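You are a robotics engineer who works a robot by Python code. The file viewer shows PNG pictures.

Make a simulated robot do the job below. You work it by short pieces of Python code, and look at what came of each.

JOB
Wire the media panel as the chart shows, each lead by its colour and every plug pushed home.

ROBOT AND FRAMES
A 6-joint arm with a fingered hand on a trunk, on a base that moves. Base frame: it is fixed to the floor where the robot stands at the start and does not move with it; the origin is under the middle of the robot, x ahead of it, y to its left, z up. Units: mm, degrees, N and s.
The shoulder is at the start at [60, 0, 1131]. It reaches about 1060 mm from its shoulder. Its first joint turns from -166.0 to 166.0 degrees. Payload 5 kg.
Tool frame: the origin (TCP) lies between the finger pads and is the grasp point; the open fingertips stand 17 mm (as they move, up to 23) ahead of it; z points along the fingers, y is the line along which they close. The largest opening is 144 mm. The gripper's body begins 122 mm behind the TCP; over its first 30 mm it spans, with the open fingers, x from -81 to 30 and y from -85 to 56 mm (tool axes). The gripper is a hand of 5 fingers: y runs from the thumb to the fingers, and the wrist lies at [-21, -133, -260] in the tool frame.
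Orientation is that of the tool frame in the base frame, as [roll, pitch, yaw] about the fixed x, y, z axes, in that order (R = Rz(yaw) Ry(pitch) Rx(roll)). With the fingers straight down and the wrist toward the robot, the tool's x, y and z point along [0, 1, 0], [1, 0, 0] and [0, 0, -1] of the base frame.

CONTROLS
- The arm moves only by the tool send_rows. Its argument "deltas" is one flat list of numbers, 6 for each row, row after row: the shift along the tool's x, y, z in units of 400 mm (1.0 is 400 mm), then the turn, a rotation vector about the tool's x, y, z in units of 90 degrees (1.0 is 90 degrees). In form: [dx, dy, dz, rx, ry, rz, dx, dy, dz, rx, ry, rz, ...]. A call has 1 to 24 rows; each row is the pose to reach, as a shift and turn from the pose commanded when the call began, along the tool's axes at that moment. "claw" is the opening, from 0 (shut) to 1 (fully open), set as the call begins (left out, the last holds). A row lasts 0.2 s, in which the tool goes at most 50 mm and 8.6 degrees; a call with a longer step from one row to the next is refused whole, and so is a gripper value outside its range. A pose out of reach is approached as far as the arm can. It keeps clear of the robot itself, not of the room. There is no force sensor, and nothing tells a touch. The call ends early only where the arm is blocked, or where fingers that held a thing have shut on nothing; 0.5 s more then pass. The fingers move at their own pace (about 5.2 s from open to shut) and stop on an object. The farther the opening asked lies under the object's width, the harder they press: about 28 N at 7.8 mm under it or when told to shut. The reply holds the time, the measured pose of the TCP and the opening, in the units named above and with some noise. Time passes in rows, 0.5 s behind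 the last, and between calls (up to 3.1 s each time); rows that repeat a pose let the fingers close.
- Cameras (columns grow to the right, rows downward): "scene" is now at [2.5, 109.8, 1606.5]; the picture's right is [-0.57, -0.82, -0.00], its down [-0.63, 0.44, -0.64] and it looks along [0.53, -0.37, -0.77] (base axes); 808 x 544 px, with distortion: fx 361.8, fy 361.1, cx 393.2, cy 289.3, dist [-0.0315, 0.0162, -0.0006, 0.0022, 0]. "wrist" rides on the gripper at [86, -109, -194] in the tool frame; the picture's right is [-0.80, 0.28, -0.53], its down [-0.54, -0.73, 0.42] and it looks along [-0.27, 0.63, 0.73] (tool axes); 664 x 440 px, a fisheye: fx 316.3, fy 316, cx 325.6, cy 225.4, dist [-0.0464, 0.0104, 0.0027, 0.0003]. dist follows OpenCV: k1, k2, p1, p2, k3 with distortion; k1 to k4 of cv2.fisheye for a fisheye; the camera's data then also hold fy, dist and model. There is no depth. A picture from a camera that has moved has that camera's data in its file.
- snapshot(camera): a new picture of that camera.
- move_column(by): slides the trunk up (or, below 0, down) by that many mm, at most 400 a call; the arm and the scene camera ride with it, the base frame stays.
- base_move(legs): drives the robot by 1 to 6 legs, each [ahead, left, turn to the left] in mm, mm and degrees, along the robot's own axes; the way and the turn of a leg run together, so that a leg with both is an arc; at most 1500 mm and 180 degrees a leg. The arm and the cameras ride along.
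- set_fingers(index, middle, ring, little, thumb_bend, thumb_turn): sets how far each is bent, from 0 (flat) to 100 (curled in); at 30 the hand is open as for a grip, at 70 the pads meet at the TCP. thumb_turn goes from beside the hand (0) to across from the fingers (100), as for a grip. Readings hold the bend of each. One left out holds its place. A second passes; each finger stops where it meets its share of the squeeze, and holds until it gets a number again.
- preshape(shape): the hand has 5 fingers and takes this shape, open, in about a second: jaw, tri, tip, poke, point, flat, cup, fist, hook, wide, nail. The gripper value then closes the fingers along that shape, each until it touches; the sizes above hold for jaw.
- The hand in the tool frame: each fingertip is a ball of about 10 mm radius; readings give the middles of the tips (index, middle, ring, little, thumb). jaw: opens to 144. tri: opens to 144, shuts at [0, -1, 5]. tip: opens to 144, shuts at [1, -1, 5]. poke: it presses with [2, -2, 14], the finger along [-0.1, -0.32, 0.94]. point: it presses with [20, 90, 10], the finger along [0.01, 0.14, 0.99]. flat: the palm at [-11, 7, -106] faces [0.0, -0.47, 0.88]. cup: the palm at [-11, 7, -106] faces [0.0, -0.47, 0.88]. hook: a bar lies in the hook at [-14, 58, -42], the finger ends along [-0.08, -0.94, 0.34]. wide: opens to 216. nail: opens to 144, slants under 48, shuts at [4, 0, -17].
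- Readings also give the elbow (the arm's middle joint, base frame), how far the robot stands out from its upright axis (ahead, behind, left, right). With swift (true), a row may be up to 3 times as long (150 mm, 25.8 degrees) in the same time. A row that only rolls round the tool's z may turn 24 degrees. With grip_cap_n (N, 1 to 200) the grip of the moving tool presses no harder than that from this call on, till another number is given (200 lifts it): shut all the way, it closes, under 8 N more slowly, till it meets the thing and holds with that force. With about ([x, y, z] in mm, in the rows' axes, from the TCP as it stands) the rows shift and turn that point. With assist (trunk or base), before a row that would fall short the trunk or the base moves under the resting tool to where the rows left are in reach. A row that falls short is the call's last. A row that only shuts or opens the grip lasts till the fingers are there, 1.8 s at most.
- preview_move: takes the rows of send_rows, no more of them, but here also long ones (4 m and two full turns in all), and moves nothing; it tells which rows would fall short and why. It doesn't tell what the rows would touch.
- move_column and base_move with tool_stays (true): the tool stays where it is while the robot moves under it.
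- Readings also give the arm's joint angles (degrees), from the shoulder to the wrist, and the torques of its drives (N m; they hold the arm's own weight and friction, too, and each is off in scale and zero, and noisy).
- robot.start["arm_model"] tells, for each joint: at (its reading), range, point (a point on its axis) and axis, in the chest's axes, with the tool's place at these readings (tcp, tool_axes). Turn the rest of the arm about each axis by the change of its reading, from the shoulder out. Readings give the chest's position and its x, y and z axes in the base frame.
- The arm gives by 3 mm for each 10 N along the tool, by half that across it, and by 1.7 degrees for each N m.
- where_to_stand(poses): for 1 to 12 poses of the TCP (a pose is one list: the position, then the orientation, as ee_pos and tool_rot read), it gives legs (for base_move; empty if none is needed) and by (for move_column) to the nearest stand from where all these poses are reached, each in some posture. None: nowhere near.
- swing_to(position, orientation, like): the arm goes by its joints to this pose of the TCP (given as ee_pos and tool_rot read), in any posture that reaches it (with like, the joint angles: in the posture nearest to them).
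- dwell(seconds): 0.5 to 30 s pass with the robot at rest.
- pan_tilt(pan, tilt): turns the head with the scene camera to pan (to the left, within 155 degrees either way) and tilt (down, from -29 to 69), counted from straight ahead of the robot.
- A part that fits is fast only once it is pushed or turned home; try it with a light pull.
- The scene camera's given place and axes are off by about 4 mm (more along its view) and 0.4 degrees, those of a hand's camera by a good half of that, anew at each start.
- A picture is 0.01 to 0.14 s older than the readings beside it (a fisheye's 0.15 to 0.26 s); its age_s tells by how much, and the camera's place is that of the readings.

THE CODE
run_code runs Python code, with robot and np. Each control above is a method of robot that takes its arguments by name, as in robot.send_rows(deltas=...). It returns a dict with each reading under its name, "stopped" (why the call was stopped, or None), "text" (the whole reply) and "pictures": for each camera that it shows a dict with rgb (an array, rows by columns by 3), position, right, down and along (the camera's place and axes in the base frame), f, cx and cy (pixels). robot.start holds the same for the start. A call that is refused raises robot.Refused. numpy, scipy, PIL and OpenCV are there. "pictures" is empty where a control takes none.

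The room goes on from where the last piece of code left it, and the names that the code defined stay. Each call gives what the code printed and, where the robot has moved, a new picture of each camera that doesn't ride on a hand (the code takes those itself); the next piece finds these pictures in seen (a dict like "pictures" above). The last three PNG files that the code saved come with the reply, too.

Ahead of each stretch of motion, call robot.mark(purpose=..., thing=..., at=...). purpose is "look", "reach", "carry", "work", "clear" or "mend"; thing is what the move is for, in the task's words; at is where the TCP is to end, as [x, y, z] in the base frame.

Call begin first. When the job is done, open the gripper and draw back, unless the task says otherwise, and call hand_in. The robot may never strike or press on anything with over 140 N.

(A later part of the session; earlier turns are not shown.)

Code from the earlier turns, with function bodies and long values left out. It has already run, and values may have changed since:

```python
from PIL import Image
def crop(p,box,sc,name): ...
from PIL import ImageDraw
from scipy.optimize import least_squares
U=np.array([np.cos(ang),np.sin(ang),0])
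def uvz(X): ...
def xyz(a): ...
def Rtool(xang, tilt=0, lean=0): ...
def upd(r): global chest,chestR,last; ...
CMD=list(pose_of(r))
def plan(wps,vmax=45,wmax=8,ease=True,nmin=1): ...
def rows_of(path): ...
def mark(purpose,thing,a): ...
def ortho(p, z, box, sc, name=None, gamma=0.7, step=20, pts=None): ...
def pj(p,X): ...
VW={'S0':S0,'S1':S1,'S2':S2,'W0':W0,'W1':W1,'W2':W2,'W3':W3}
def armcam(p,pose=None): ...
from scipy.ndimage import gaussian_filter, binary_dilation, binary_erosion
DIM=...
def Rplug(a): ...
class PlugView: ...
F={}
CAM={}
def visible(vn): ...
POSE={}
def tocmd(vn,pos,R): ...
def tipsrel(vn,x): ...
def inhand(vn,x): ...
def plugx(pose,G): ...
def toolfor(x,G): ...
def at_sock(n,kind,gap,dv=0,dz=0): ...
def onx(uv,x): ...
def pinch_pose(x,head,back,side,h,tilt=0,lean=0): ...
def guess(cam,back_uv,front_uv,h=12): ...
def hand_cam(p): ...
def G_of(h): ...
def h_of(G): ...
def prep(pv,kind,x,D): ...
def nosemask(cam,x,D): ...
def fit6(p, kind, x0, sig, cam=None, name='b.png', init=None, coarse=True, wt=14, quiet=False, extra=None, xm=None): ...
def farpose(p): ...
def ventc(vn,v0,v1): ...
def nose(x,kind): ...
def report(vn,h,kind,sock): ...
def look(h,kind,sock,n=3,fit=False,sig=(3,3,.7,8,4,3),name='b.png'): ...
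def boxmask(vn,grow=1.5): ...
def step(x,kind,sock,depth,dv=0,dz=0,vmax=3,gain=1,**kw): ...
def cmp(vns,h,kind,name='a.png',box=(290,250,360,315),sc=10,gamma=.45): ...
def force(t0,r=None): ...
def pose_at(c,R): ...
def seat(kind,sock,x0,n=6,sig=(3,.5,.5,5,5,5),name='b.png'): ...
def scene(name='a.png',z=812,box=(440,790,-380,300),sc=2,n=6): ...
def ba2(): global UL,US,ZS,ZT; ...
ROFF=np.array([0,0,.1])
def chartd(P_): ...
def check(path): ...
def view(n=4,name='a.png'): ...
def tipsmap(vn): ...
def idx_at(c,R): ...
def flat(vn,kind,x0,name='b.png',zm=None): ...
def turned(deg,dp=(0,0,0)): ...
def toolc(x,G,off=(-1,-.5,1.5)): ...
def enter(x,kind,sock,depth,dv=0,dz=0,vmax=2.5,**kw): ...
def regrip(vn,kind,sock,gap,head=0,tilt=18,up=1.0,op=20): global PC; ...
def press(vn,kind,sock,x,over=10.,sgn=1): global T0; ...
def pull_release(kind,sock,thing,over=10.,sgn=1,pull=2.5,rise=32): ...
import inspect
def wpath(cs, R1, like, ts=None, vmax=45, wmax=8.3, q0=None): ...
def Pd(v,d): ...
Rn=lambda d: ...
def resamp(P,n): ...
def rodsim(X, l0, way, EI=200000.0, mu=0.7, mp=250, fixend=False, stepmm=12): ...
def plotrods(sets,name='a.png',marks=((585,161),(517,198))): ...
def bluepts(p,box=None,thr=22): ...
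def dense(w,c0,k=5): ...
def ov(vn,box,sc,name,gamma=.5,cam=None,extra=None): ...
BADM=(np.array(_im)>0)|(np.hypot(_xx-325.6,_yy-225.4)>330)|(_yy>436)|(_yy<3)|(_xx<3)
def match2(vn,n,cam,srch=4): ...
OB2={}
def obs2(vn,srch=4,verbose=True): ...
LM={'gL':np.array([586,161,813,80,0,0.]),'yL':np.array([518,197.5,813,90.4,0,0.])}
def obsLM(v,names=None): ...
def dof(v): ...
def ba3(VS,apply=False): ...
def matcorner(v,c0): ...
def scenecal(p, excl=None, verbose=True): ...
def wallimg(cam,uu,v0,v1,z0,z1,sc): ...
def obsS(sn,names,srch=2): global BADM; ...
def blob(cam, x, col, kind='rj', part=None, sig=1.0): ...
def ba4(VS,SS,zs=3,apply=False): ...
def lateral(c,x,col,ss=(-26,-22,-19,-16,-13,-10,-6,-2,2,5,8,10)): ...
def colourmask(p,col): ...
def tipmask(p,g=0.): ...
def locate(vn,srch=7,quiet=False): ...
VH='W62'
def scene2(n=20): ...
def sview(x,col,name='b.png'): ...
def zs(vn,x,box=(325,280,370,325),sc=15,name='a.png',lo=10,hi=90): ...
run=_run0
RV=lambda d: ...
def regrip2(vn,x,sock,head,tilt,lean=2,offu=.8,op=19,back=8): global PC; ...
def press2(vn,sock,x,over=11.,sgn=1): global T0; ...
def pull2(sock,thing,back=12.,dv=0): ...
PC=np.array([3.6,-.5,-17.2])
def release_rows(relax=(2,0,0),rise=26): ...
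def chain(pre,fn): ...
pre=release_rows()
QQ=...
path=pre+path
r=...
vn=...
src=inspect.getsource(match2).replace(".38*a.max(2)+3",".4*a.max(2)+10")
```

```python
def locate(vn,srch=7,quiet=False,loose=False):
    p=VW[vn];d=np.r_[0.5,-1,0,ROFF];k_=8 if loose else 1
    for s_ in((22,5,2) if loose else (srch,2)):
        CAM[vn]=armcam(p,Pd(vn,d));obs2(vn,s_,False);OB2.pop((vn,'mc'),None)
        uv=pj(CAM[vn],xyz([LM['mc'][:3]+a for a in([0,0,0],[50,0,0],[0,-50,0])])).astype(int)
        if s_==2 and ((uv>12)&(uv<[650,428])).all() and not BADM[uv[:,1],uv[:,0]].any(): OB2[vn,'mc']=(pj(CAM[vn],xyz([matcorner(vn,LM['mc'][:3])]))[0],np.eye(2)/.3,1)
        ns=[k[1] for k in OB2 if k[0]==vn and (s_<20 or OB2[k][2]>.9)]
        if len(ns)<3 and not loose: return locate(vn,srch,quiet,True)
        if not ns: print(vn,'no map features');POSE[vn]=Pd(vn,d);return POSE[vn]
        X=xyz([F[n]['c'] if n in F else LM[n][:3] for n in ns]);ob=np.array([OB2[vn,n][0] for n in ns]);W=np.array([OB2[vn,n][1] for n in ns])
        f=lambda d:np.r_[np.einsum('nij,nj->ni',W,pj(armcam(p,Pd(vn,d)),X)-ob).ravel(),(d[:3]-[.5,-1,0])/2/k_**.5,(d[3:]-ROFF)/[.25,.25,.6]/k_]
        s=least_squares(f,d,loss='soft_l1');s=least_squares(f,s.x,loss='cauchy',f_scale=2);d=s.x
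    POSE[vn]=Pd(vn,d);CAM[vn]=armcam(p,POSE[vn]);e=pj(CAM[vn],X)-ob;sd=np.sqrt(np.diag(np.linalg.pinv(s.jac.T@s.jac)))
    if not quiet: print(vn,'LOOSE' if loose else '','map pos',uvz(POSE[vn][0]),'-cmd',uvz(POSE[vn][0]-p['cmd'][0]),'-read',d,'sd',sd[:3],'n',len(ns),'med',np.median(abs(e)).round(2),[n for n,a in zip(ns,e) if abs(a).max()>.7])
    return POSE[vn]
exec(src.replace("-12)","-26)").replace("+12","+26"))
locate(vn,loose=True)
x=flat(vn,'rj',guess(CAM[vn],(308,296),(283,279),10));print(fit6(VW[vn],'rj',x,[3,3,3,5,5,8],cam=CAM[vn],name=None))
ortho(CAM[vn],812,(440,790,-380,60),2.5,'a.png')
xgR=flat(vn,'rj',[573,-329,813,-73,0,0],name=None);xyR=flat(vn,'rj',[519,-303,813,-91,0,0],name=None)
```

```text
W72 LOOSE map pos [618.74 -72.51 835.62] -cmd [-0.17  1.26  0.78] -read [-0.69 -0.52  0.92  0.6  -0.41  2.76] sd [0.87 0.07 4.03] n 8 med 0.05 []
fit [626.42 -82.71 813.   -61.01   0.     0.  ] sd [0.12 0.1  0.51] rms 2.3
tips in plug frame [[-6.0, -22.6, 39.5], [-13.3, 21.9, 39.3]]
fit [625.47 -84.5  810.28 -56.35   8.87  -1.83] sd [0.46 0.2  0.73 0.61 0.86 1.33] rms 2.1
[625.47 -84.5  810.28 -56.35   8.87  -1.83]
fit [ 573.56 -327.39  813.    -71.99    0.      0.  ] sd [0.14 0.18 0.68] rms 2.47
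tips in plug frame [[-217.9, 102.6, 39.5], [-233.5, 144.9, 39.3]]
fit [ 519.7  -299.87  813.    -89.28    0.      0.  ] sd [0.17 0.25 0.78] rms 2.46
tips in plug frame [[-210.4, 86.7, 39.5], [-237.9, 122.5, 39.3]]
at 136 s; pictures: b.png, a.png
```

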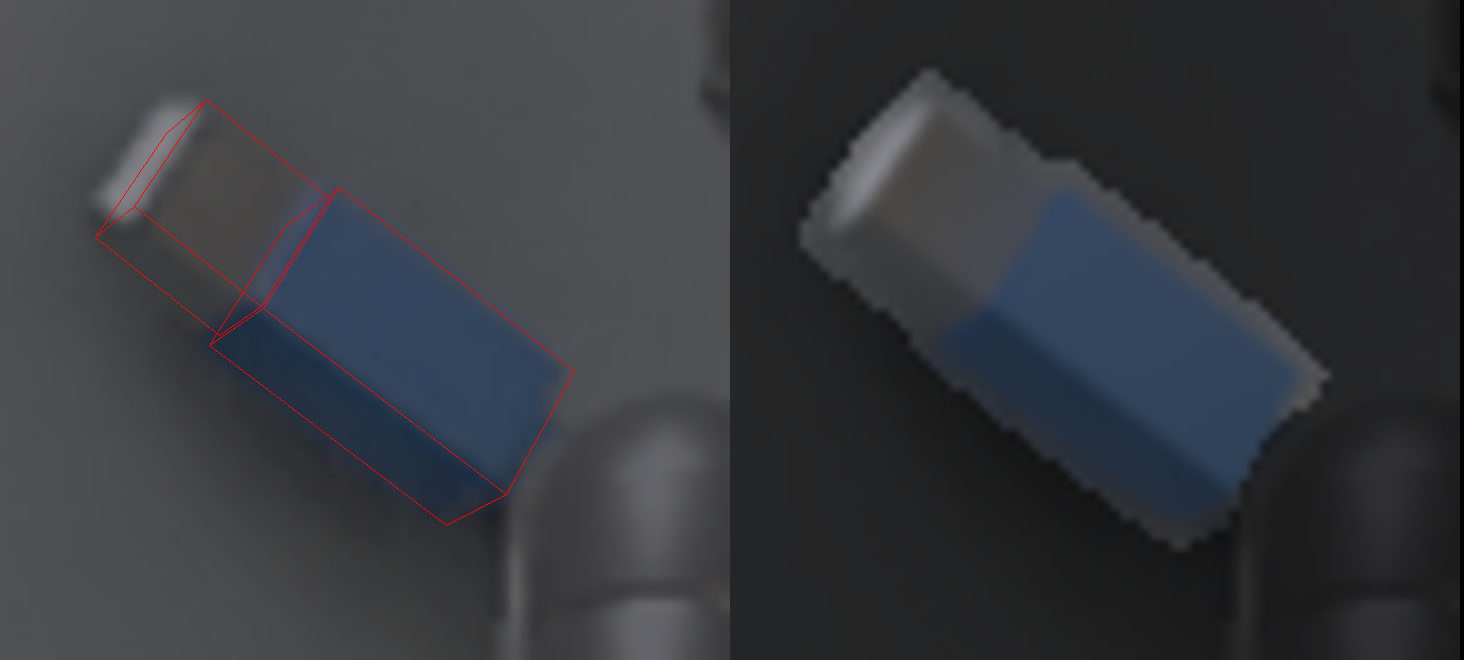

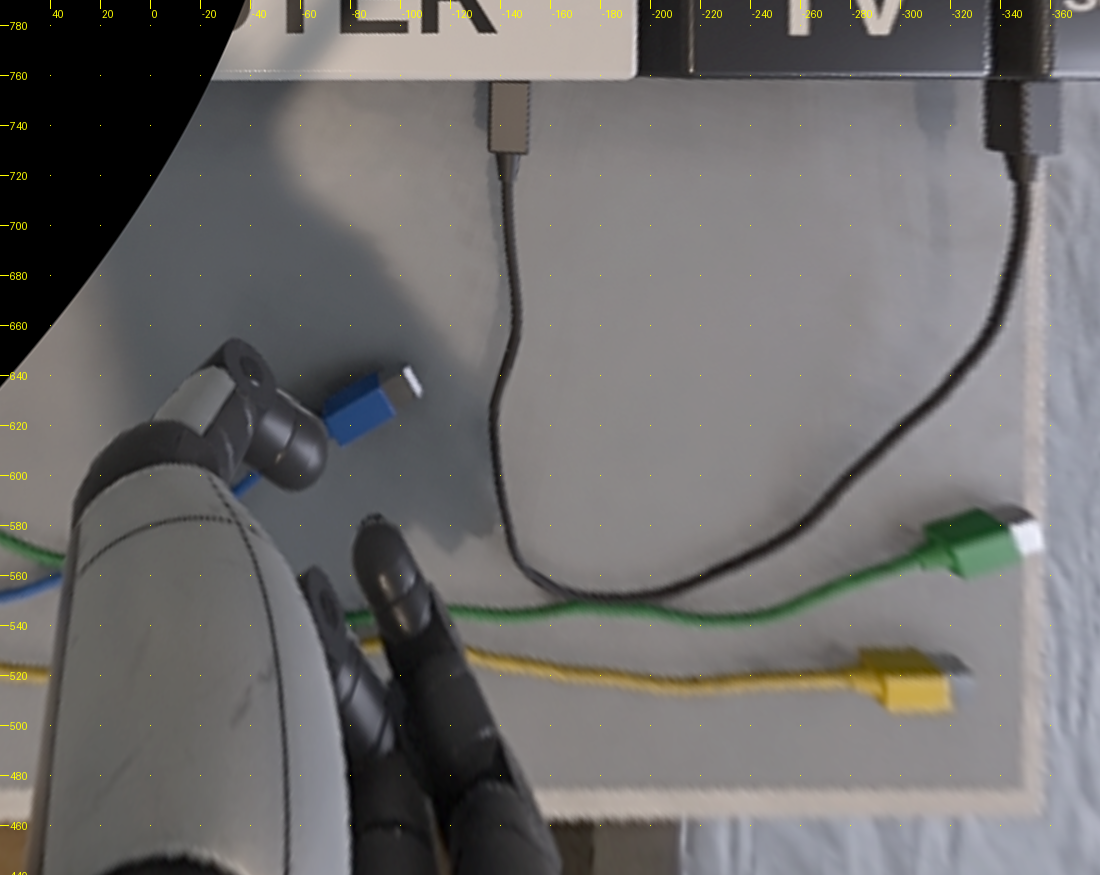

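```python
def down_to(x,head,back,off=(.7,.6),zc=815.3,tilt=0,lean=2.5,side=0):
    R=Rtool(head,tilt,lean);Rp=Rplug([x[3],0,0]);c=np.array([x[0]-off[0],x[1]-off[1],zc])-back*Rp[:,0]+side*Rp[:,1]
    return plan([pose_at(c+[0,0,16],R),pose_at(c,R)],vmax=11,wmax=4)
x[:2]=[626,-83.2];x[3]=-59.5;T0=last['joint torques']
run(down_to(x,x[3]-1,6),hold=1);print('F',force(T0))
vn=view(6,'a.png');x=flat(vn,'rj',x,zm=807)
```

```text
t 137.2 uvz [622.9 -75.3 799.3] err [3.5 0.8 1.2] rot err [-0.04 -0.14 -0.1 ] grip 23.2 tips [4.0, 19.2, -16.9] [2.4, -21.0, -19.0]
   q [-3.7, 50.7, 0.0, 85.9, -45.4, 96.3, 133.3] tq [-0.9, -28.78, 0.49, -10.34, -0.77, 1.42, -0.08]
F [-1.49 -0.44 -5.4 ]
W73 cam-implied TCP - cmd [3.9 0.4 0.2] rot [ 0.04 -0.03  0.14]
W73  map pos [621.38 -78.08 798.1 ] -cmd [ 1.99 -1.97 -0.04] -read [-1.54 -2.75 -1.2  -0.23  0.02  0.62] sd [0.31 0.18 0.75] n 3 med 0.02 []
fit [625.21 -83.37 812.   -59.98   0.     0.  ] sd [0.1  0.07 0.35] rms 3.28
tips in plug frame [[-2.6, -19.1, 3.8], [-4.2, 21.1, 4.2]]
at 137 s; pictures: scene, a.png, b.png
```

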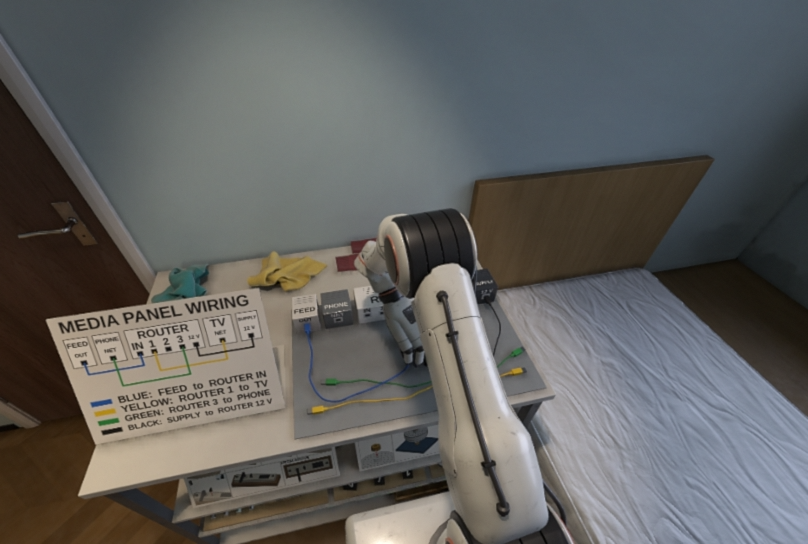

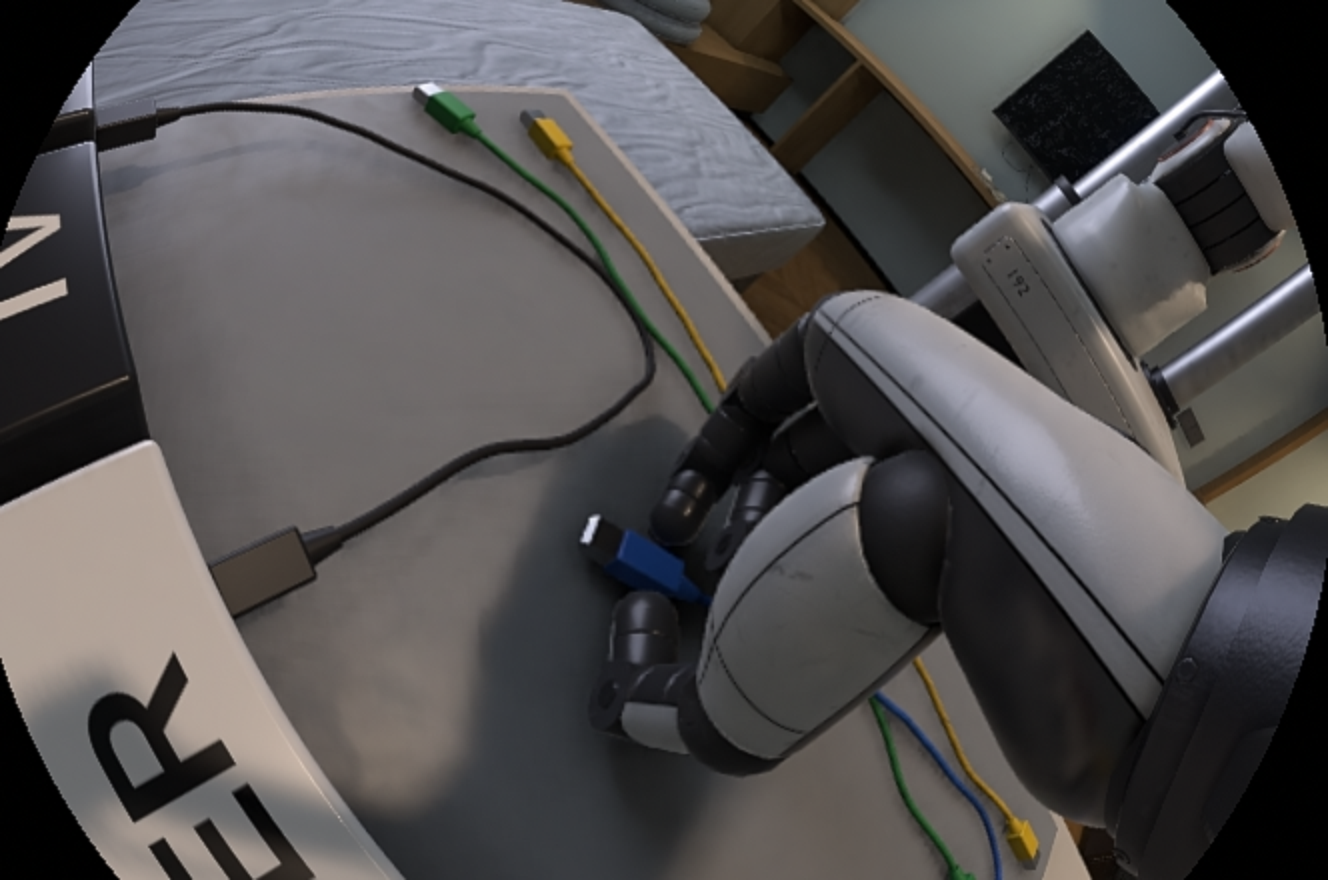

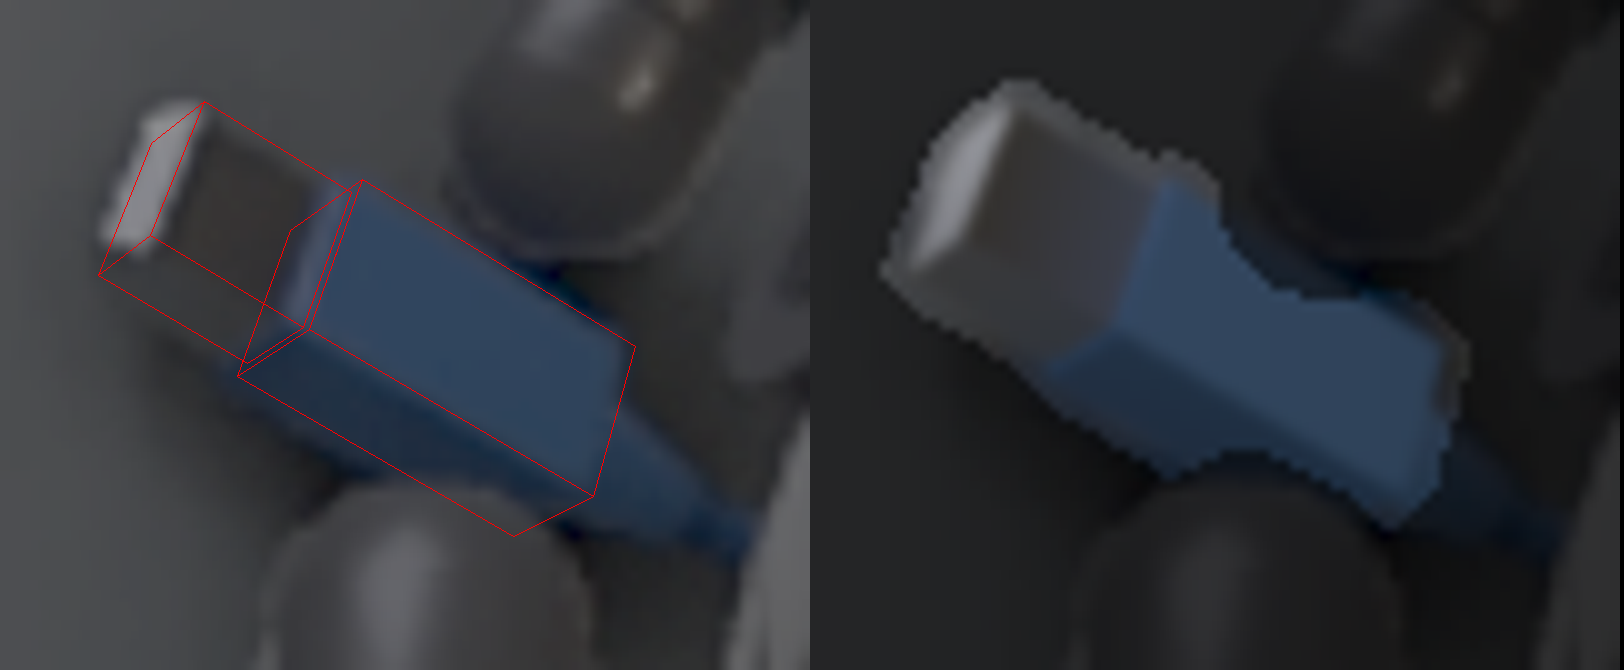

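```python
def pinch_lift(x,thing,sock,zm=807,rise=34):
    global VH
    run([(CMD[0],CMD[1])],claw=0,grip_cap_n=5,hold=1)
    v0=view(6,None);x=flat(v0,'rj',x,zm=zm,name=None);h0=h_of(inhand(v0,x));print('h0',h0)
    mark('carry',thing,toolc(at_sock(sock,'rj',0),G_of(h0))[0])
    run([(CMD[0]+[0,0,z],CMD[1]) for z in(6,14,22,30,rise)])
    vn=view(8,'a.png');h=fit6(VW[vn],'rj',h0-[0,0,.6,0,0,0],[3,3,.3,8,3,3]);cmp([v0,vn],h,'rj',name='c.png',box=(280,245,355,310),sc=9);VH=vn;return vn,h0,h
vn,h0,h=pinch_lift(x,'blue lead, right plug to ROUTER IN','IN')
```

```text
t 138.2 uvz [622.5 -75.7 799. ] err [3.1 0.4 0.9] rot err [ 0.05 -0.09 -0.1 ] grip 14.5 tips [4.0, 16.1, -16.8] [3.8, -17.0, -18.6]
   q [-3.6, 50.7, 0.0, 85.9, -45.4, 96.2, 133.3] tq [-1.34, -29.74, 0.07, -10.3, -0.61, 1.29, -0.15]
W74 cam-implied TCP - cmd [3.6 0.1 0. ] rot [0.03 0.01 0.1 ]
W74  map pos [621.66 -78.05 797.48] -cmd [ 2.26 -1.94 -0.65] -read [-0.86 -2.37 -1.52 -0.23  0.03  0.68] sd [0.31 0.18 0.75] n 3 med 0.03 []
fit [625.58 -83.02 812.   -59.15   0.     0.  ] sd [0.13 0.09 0.42] rms 3.48
tips in plug frame [[-2.5, -16.2, 3.0], [-2.3, 16.9, 3.3]]
h0 [ 6.31  0.25 14.52  0.78 -0.15  2.55]
t 139.7 uvz [621.4 -76.  831.3] err [ 2.1  0.2 -0.8] rot err [ 0.09  0.05 -0.1 ] grip 11.3 tips [4.1, 15.2, -16.2] [2.7, -16.6, -17.9]
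   q [-3.7, 47.0, 0.0, 87.0, -46.8, 99.6, 130.9] tq [-0.81, -32.41, 0.35, -12.0, -1.01, 1.5, -0.02]
W75 cam-implied TCP - cmd [ 2.9  1.  -2. ] rot [0.18 0.11 0.2 ]
W75  map pos [620.7  -77.32 830.78] -cmd [ 1.31 -1.21 -1.36] -read [-0.74 -1.37 -0.52 -0.09  0.01  0.79] sd [0.18 0.12 0.75] n 4 med 0.06 []
fit [ 8.25  1.34 13.75  5.17  7.97  3.62] sd [0.18 0.24 0.26 0.6  0.63 1.09] rms 3.42
at 140 s; pictures: scene, a.png, b.png, c.png
```

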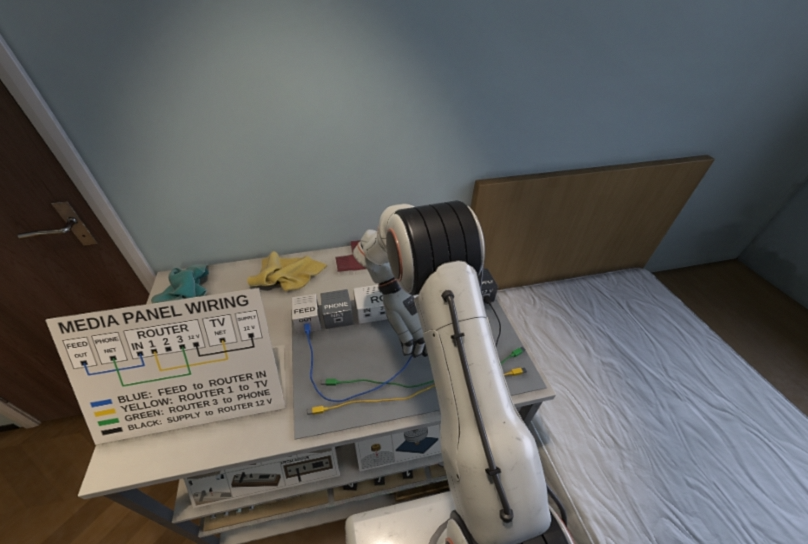

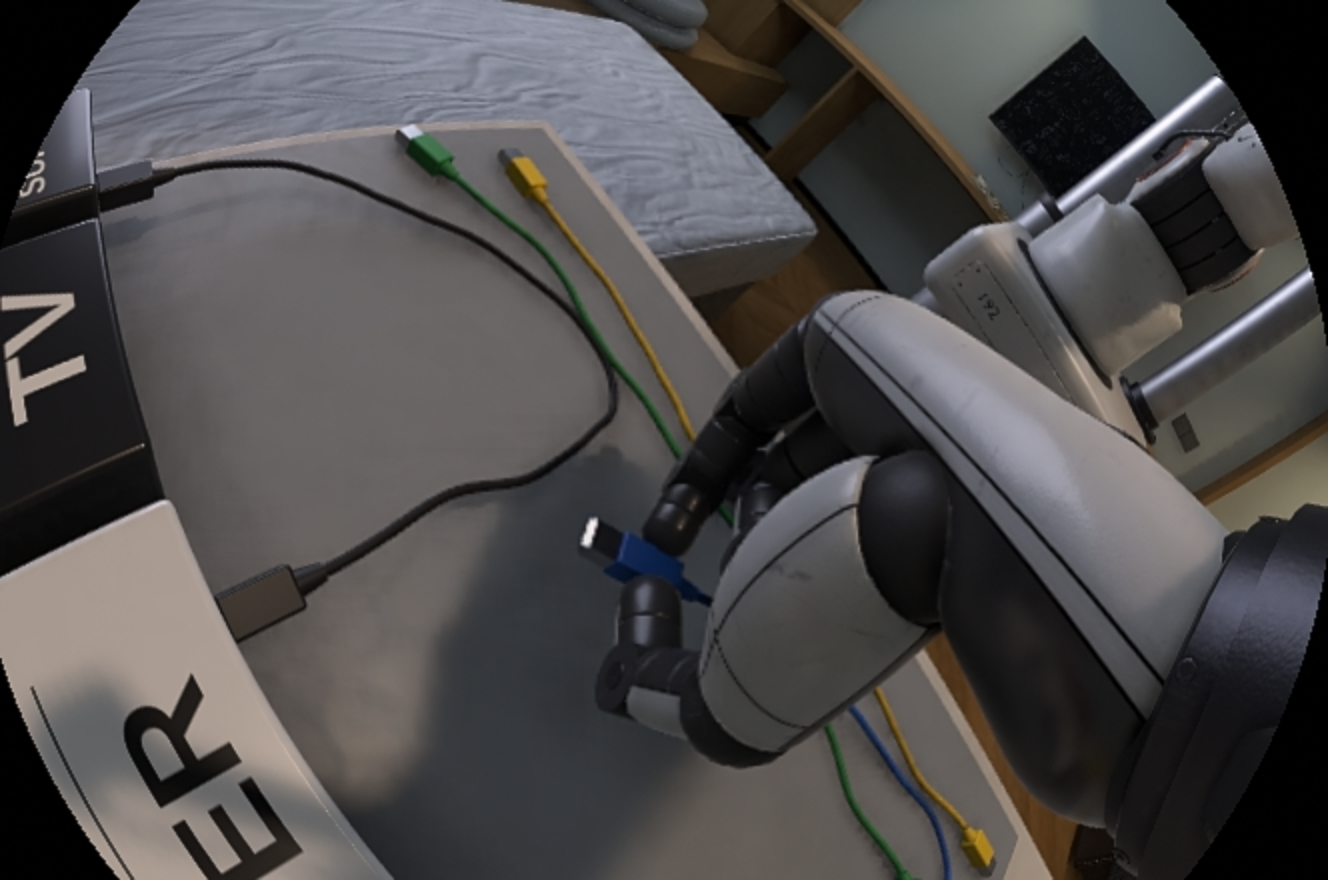

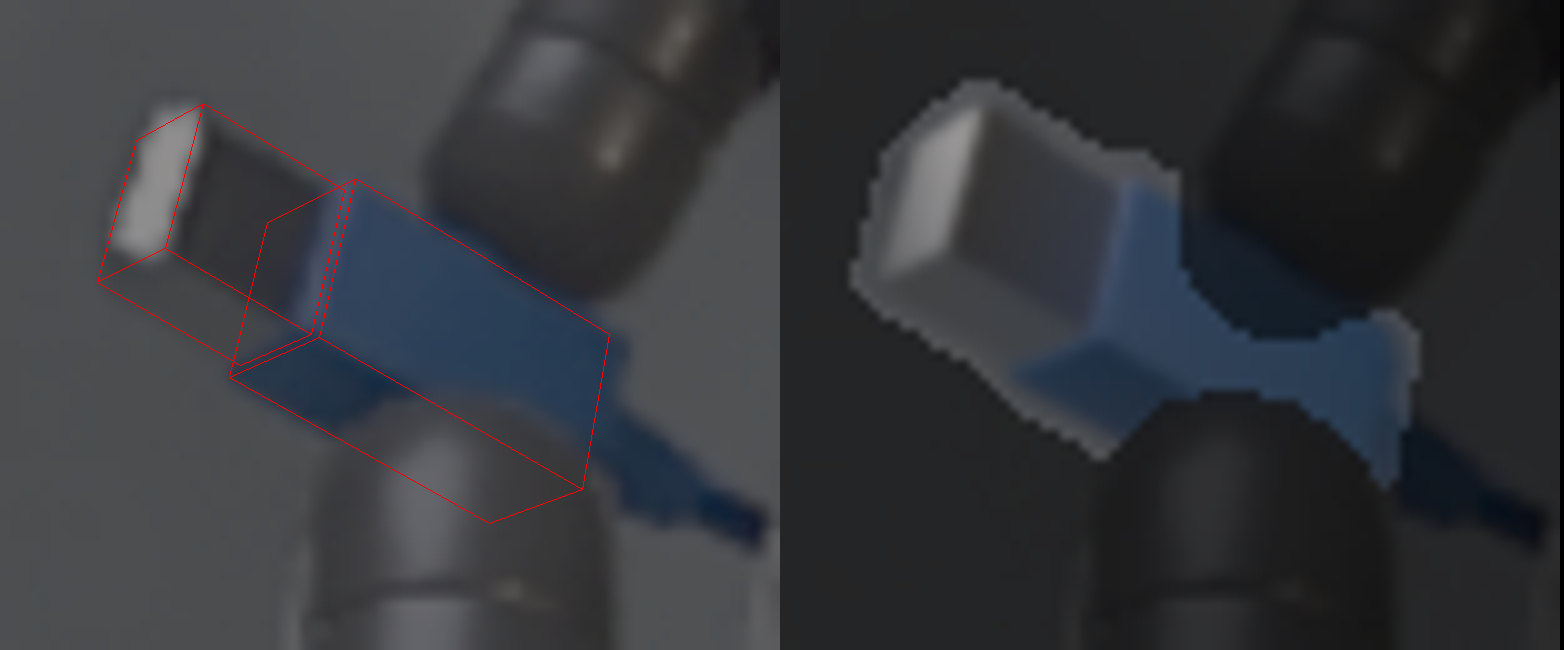

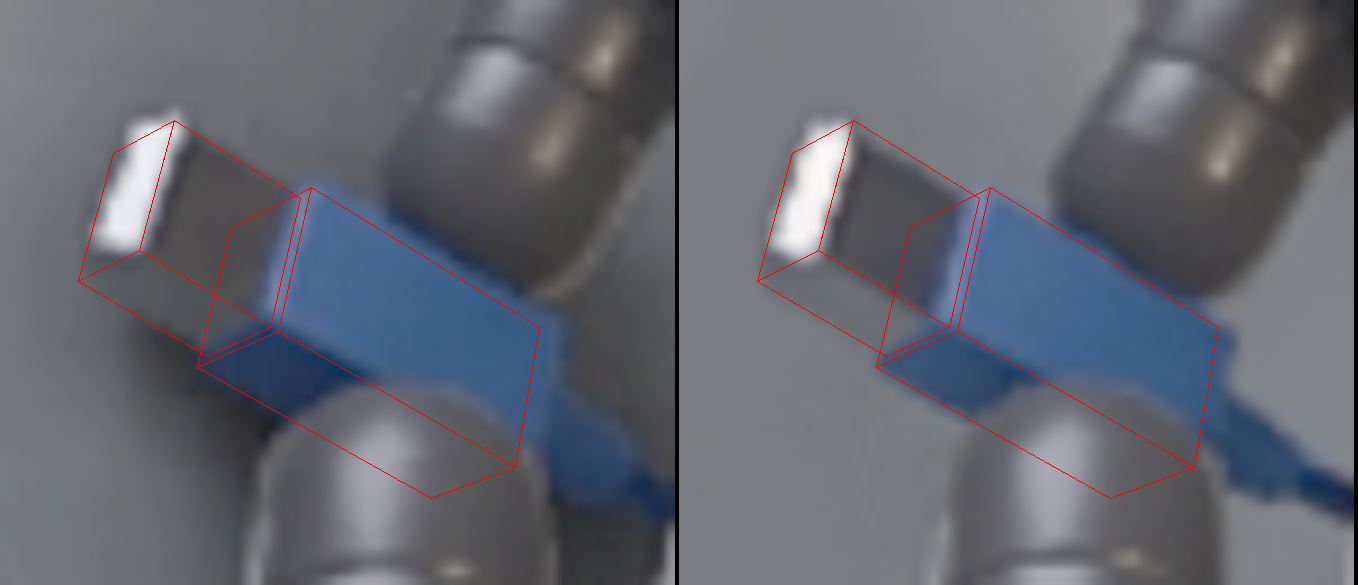

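```python
def frontmask(cam,x,grow=3):
    D=DIM['rj'];R_=Rplug(x[3:]);Q=[x[:3]+R_@[D['L']/2+D['nl'],a*D['nw']/2,b*D['nh']/2] for a,b in((1,1),(1,-1),(-1,-1),(-1,1))];im=Image.new('L',(664,440));ImageDraw.Draw(im).polygon([tuple(q) for q in pj(cam,xyz(Q))],fill=1);return binary_dilation(np.array(im)>0,iterations=grow)
def hfit(vn,h,sig=(2,2,.2,5,1,2),name='b.png'): return fit6(VW[vn],'rj',h,sig,xm=frontmask(hand_cam(VW[vn]),h)|boxmask(vn),name=name)
ha=hfit('W74',h0,(2,2,.02,5,.1,.1),None);h=hfit('W75',ha-[0,0,.8,0,0,0],(2,2,.02,5,.1,1));hfit('W75',h,(2,2,.02,8,8,5),None)
Xb2,l2=resamp([(623,-79,848),(614,-62,845),(582,-20,830),(557,35,812),(540,100,810),(531,150,810),(550,196,810),(610,214,812),(680,206,830),(724,208.5,839),(743,208.5,839)],27);print(l2)
Xb2[-2]=(724,208.5,839);Xb2[-1]=(724+l2,208.5,839)
end=[(712,40,842,0),(742,40,842,0)]
ways=[[(680,0,850,-20)]+end,[(690,-60,900,-25),(700,10,900,0)]+end,[(690,-80,960,-25),(700,10,940,0)]+end,[(720,-100,900,-40),(780,-20,910,0),(715,40,890,0)]+end]
plotrods([[rodsim(Xb2,l2,w,EI=EI,mu=mu,fixend=True)[-1] for EI,mu in((1.2e6,.3),(1.2e6,.6),(8e5,.6),(8e5,1))] for w in ways])
```

```text
fit [ 7.81  0.89 14.52  1.63 -0.15  2.55] sd [0.13 0.19 0.02 0.82 0.1  0.1 ] rms 1.85
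fit [ 7.74  1.21 13.72  1.53 -0.16  3.22] sd [0.1  0.17 0.02 0.62 0.1  0.79] rms 2.41
fit [ 7.61  1.33 13.72  0.59 -1.9   5.41] sd [0.19 0.16 0.02 0.84 1.23 1.27] rms 2.37
19.51819040904543
at 140 s; pictures: b.png, a.png
```

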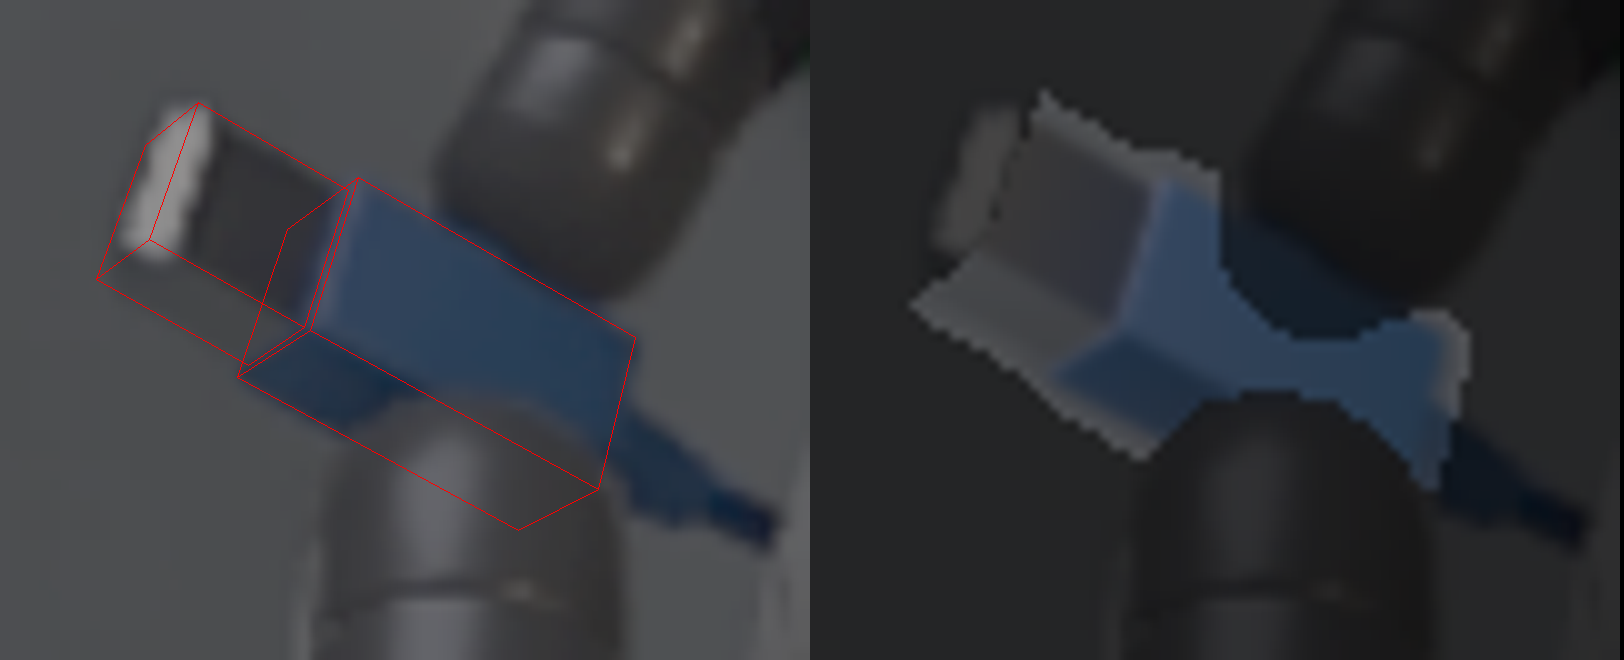

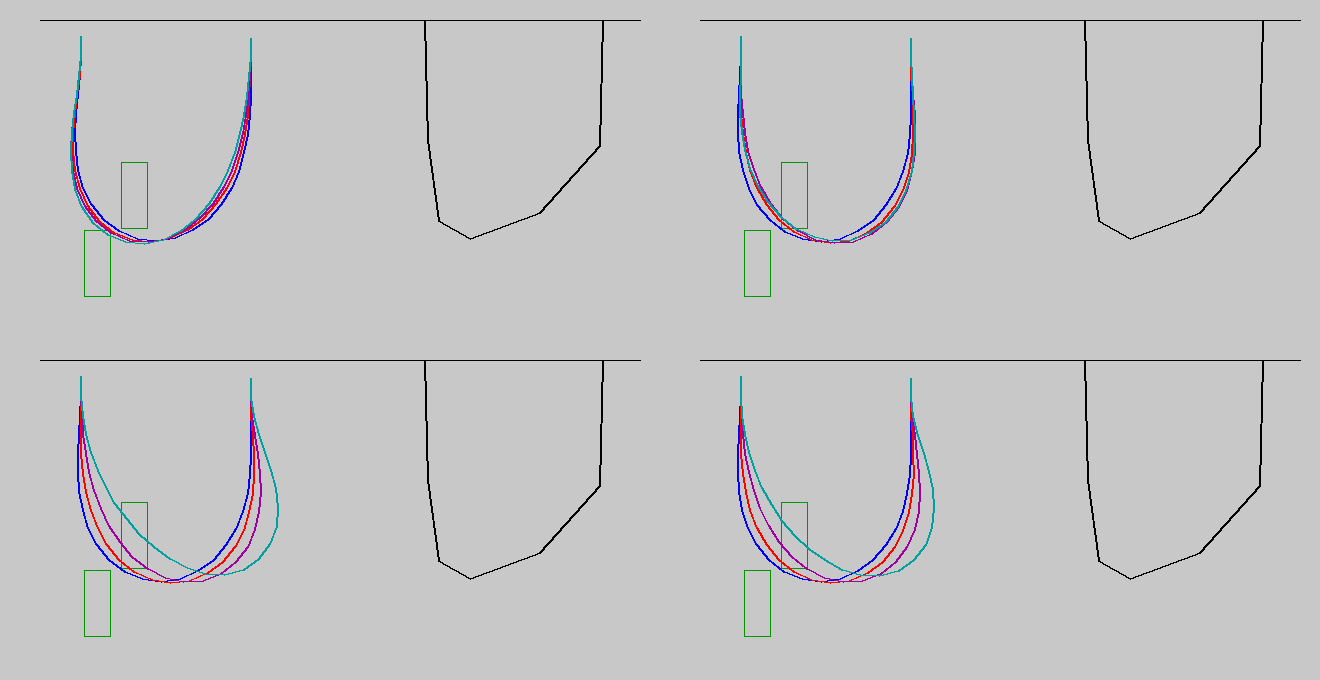

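```python
h=np.array([7.6,1.1,13.5,1.2,-.6,3.5])
tp=toolc(at_sock('IN','rj',17),G_of(h),off=(-1.2,.3,1.5))
path=plan([pose_at((675,-5,852),Rtool(-22,0,3)),tp],vmax=30)
if check(path)<1:
    run(path,claw=0,grip_cap_n=12,hold=2)
    vn,_,x=look(h,'rj','IN',n=10);h1=hfit(vn,h,(2,2,.02,5,1,1.5));x=report(vn,h1,'rj','IN');crop(VW[vn],(0,0,664,440),2,'a.png');cmp([VH,vn],h1,'rj',name='c.png',box=(280,245,355,310),sc=9)
```

```text
rows 9 end q [-21.  46.   0.  90. -64.  80. 114.] err 0.0 max dq 3.4 min |q6| 80 chart clearance arm/cam/hand [ 44.  92. 180.]
t 142.0 uvz [711.7  40.5 824.9] err [ 2.5  1.4 -2.6] rot err [-0.11 -0.03 -0.14] grip 10.1 tips [4.1, 15.2, -16.2] [3.2, -15.0, -19.0]
   q [-21.0, 47.1, 0.0, 88.6, -63.7, 80.3, 113.7] tq [-1.03, -33.02, 0.18, -13.37, -1.68, 0.98, -0.07]
W76 cam-implied TCP - cmd [ 3.9  2.3 -2.8] rot [-0.11  0.02  0.07]
W76  map pos [709.6   38.1  824.57] -cmd [ 0.43 -1.04 -2.92] -read [-2.07 -2.4  -0.33 -0.31  0.62  0.49] sd [0.14 0.07 0.28] n 16 med 0.04 ['SU']
  nose: depth -17.64 dv -0.44 dz -1.76 ang [ 0.35 -0.59 -0.42]
fit [ 7.89  1.27 13.5   0.77 -0.44  3.45] sd [0.23 0.17 0.02 0.89 0.89 1.38] rms 1.66
  nose: depth -17.35 dv -0.46 dz -1.69 ang [-0.07 -0.41 -0.48]
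at 142 s; pictures: scene, b.png, a.png, c.png
```

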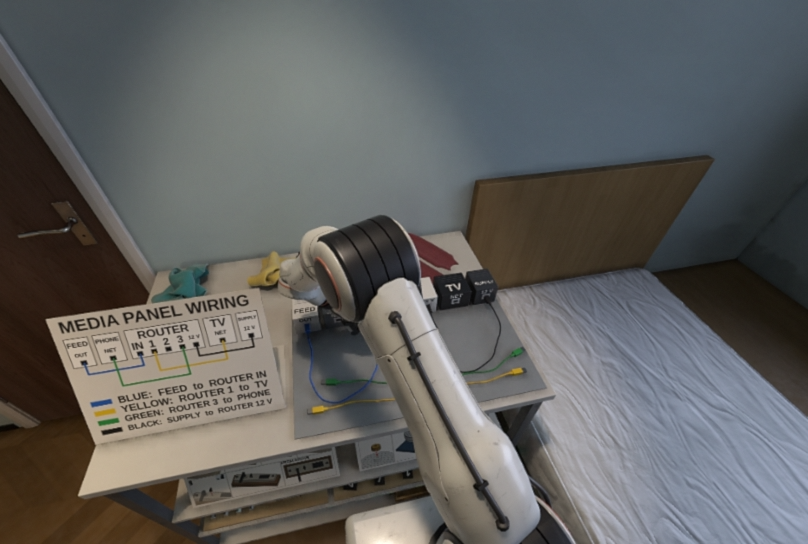

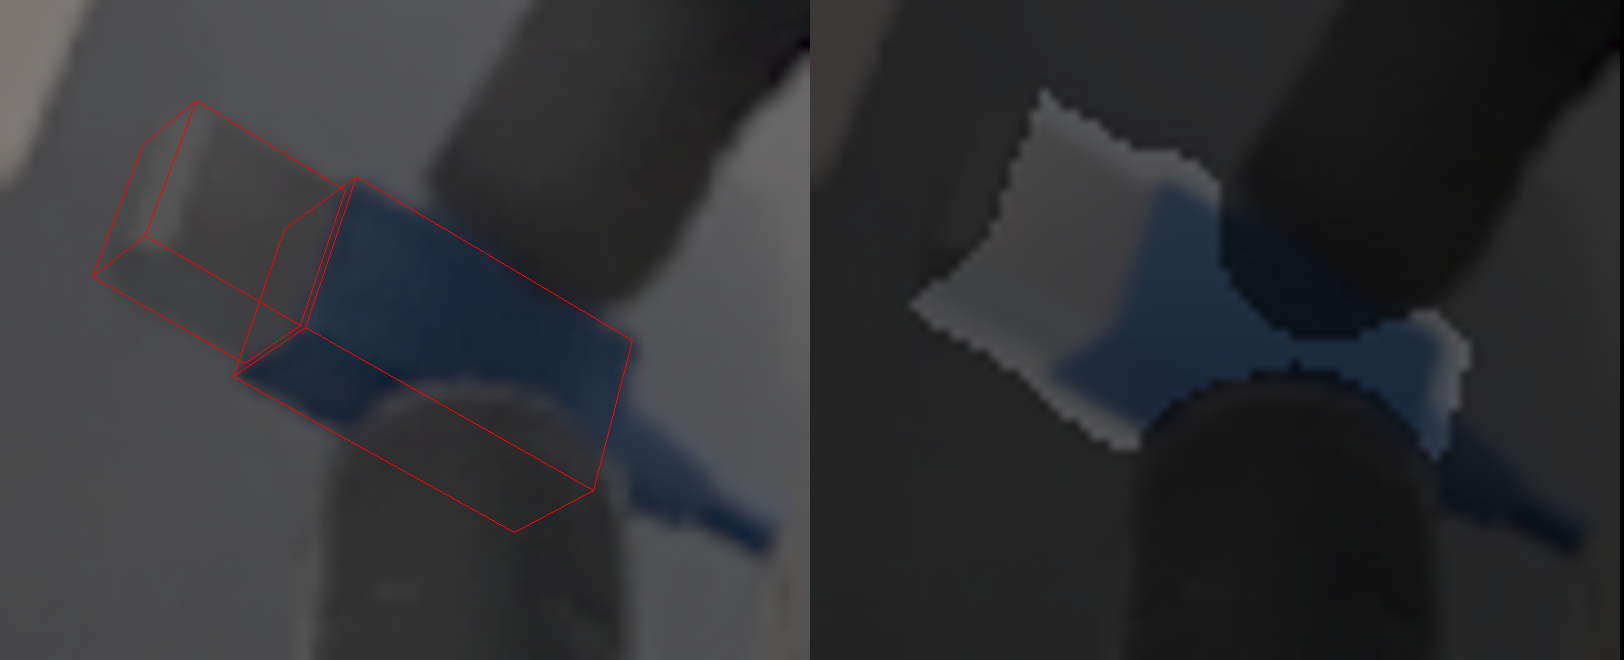

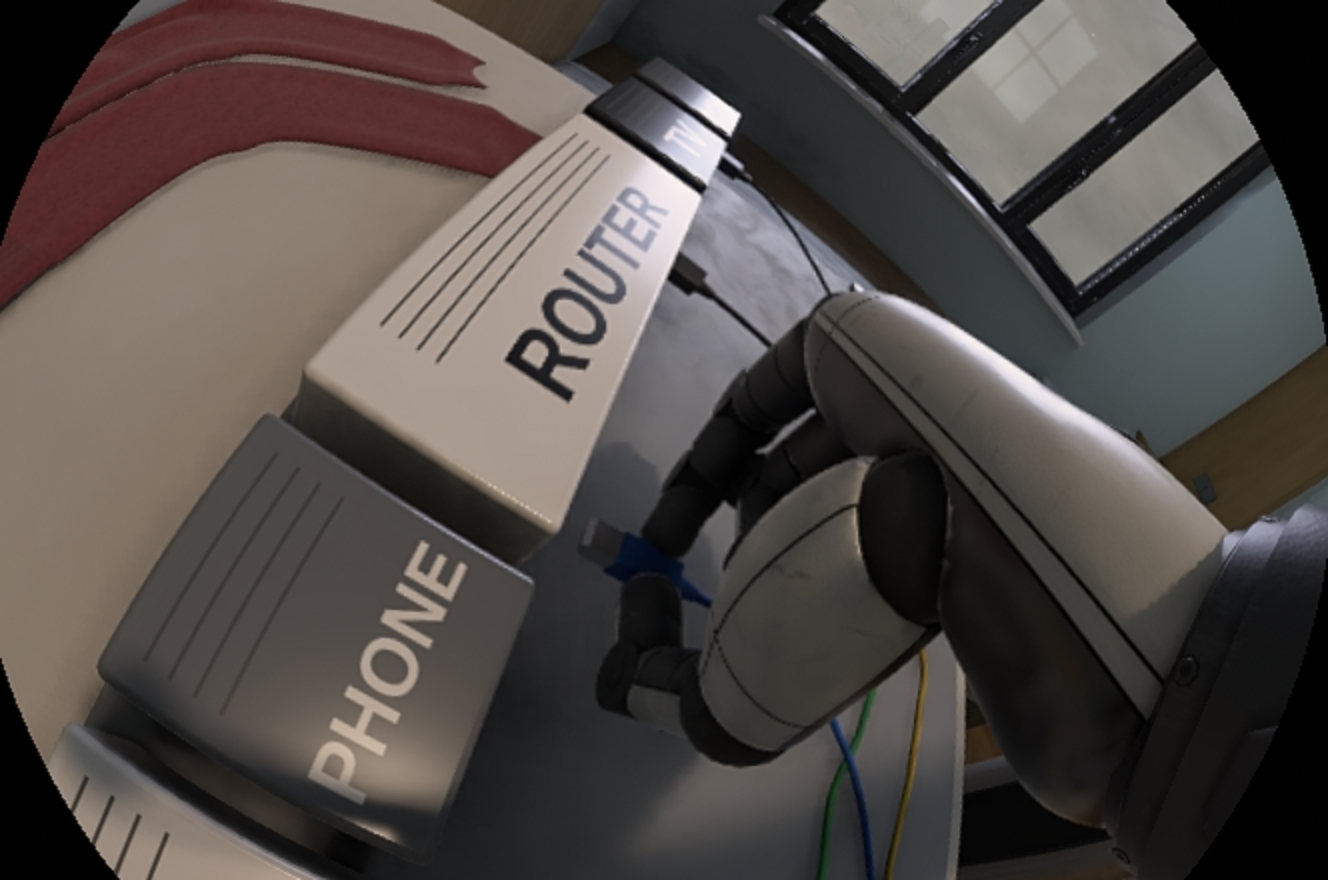

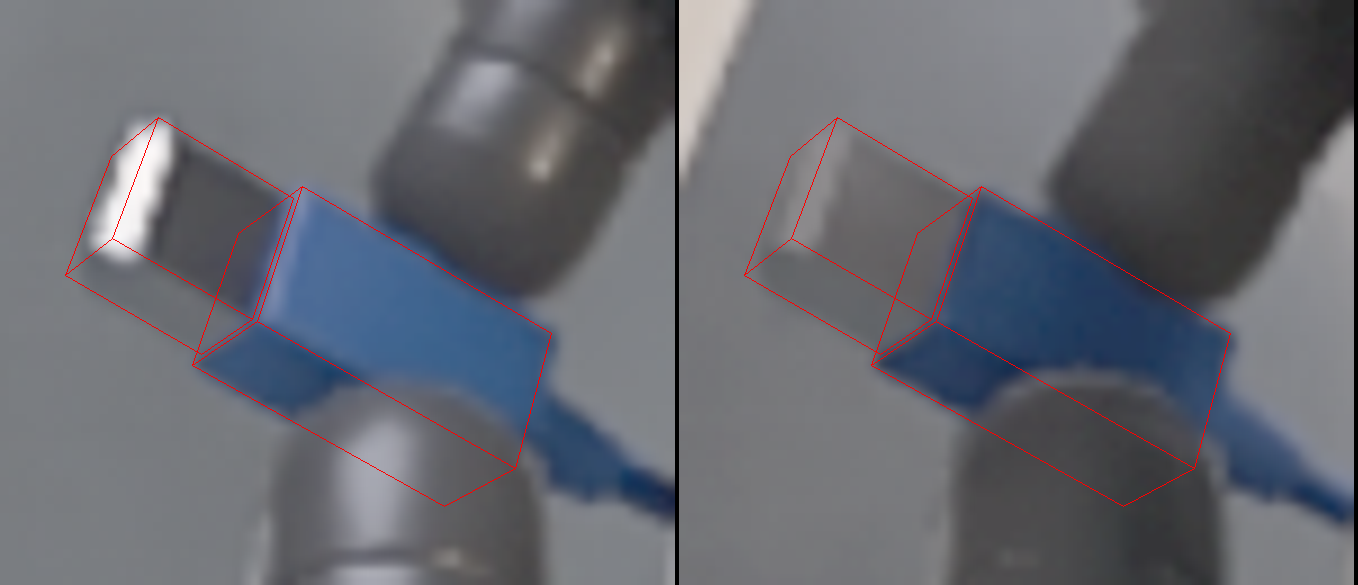

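```python
def along(h,z): h=np.array(h);h[:3]+=np.array([-.37,-.48,-.79])*(h[2]-z)/.79;return h
h=along((h+h1)/2,13.0);VH=vn;x=report(vn,h,'rj','IN')
step(x,'rj','IN',-1.5,vmax=6,hold=2);T0=last['joint torques']
vn,_,x=look(h,'rj','IN',n=8)
```

```text
nose: depth -17.74 dv -0.78 dz -2.21 ang [ 0.14 -0.5  -0.45]
step [16.24  0.78  2.21]
t 143.2 uvz [726.   41.9 828.7] err [ 0.6  2.  -1. ] rot err [-0.11 -0.03 -0.24] grip 10.1 tips [4.1, 15.2, -16.2] [3.2, -15.0, -19.0]
   q [-20.6, 48.6, 0.0, 85.0, -63.9, 81.9, 111.5] tq [-1.76, -34.05, 0.26, -13.51, -1.8, 0.89, -0.05]
W77 cam-implied TCP - cmd [ 2.1  2.6 -1.5] rot [-0.11  0.05  0.06]
W77  map pos [725.39  40.27 827.8 ] -cmd [-0.02  0.35 -1.89] -read [-0.62 -1.62 -0.9  -0.04  0.16  0.6 ] sd [0.14 0.08 0.23] n 14 med 0.04 []
  nose: depth -2.05 dv 1.33 dz 1.29 ang [ 0.14 -0.05 -0.18]
at 143 s; pictures: scene
```

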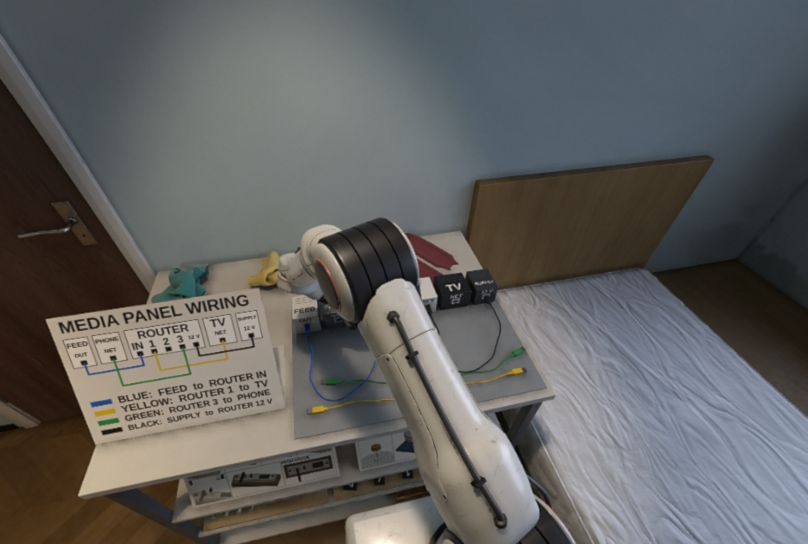

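```python
mark('work','blue lead, right plug into ROUTER IN',CMD[0]+12*U)
enter(x,'rj','IN',6,dv=.2,dz=.3,vmax=3,hold=2);print('F',force(T0))
vn,_,x=look(h,'rj','IN',n=10);cmp([VH,vn],h,'rj',name='c.png',box=(280,245,355,310),sc=9)
```

```text
enter [ 8.05 -1.13 -0.99]
t 144.5 uvz [732.6  39.  827.2] err [-0.8  0.2 -1.5] rot err [-0.11 -0.03 -0.24] grip 10.0 tips [4.1, 15.2, -16.2] [3.2, -15.0, -19.0]
   q [-20.2, 49.4, 0.0, 83.7, -64.1, 82.3, 110.8] tq [-1.32, -35.13, -0.1, -15.16, -2.34, 0.05, 0.08]
F [ 3.75 -0.13 -0.4 ]
W78 cam-implied TCP - cmd [ 1.   1.4 -1.5] rot [-0.03 -0.04 -0.03]
W78  map pos [731.06  38.06 827.12] -cmd [-2.39 -0.73 -1.59] -read [-1.56 -0.94 -0.08 -0.02  0.21  0.57] sd [0.14 0.07 0.21] n 15 med 0.03 []
  nose: depth 3.64 dv -0.89 dz 0.58 ang [ 0.12 -0.09 -0.16]
at 145 s; pictures: scene, c.png
```

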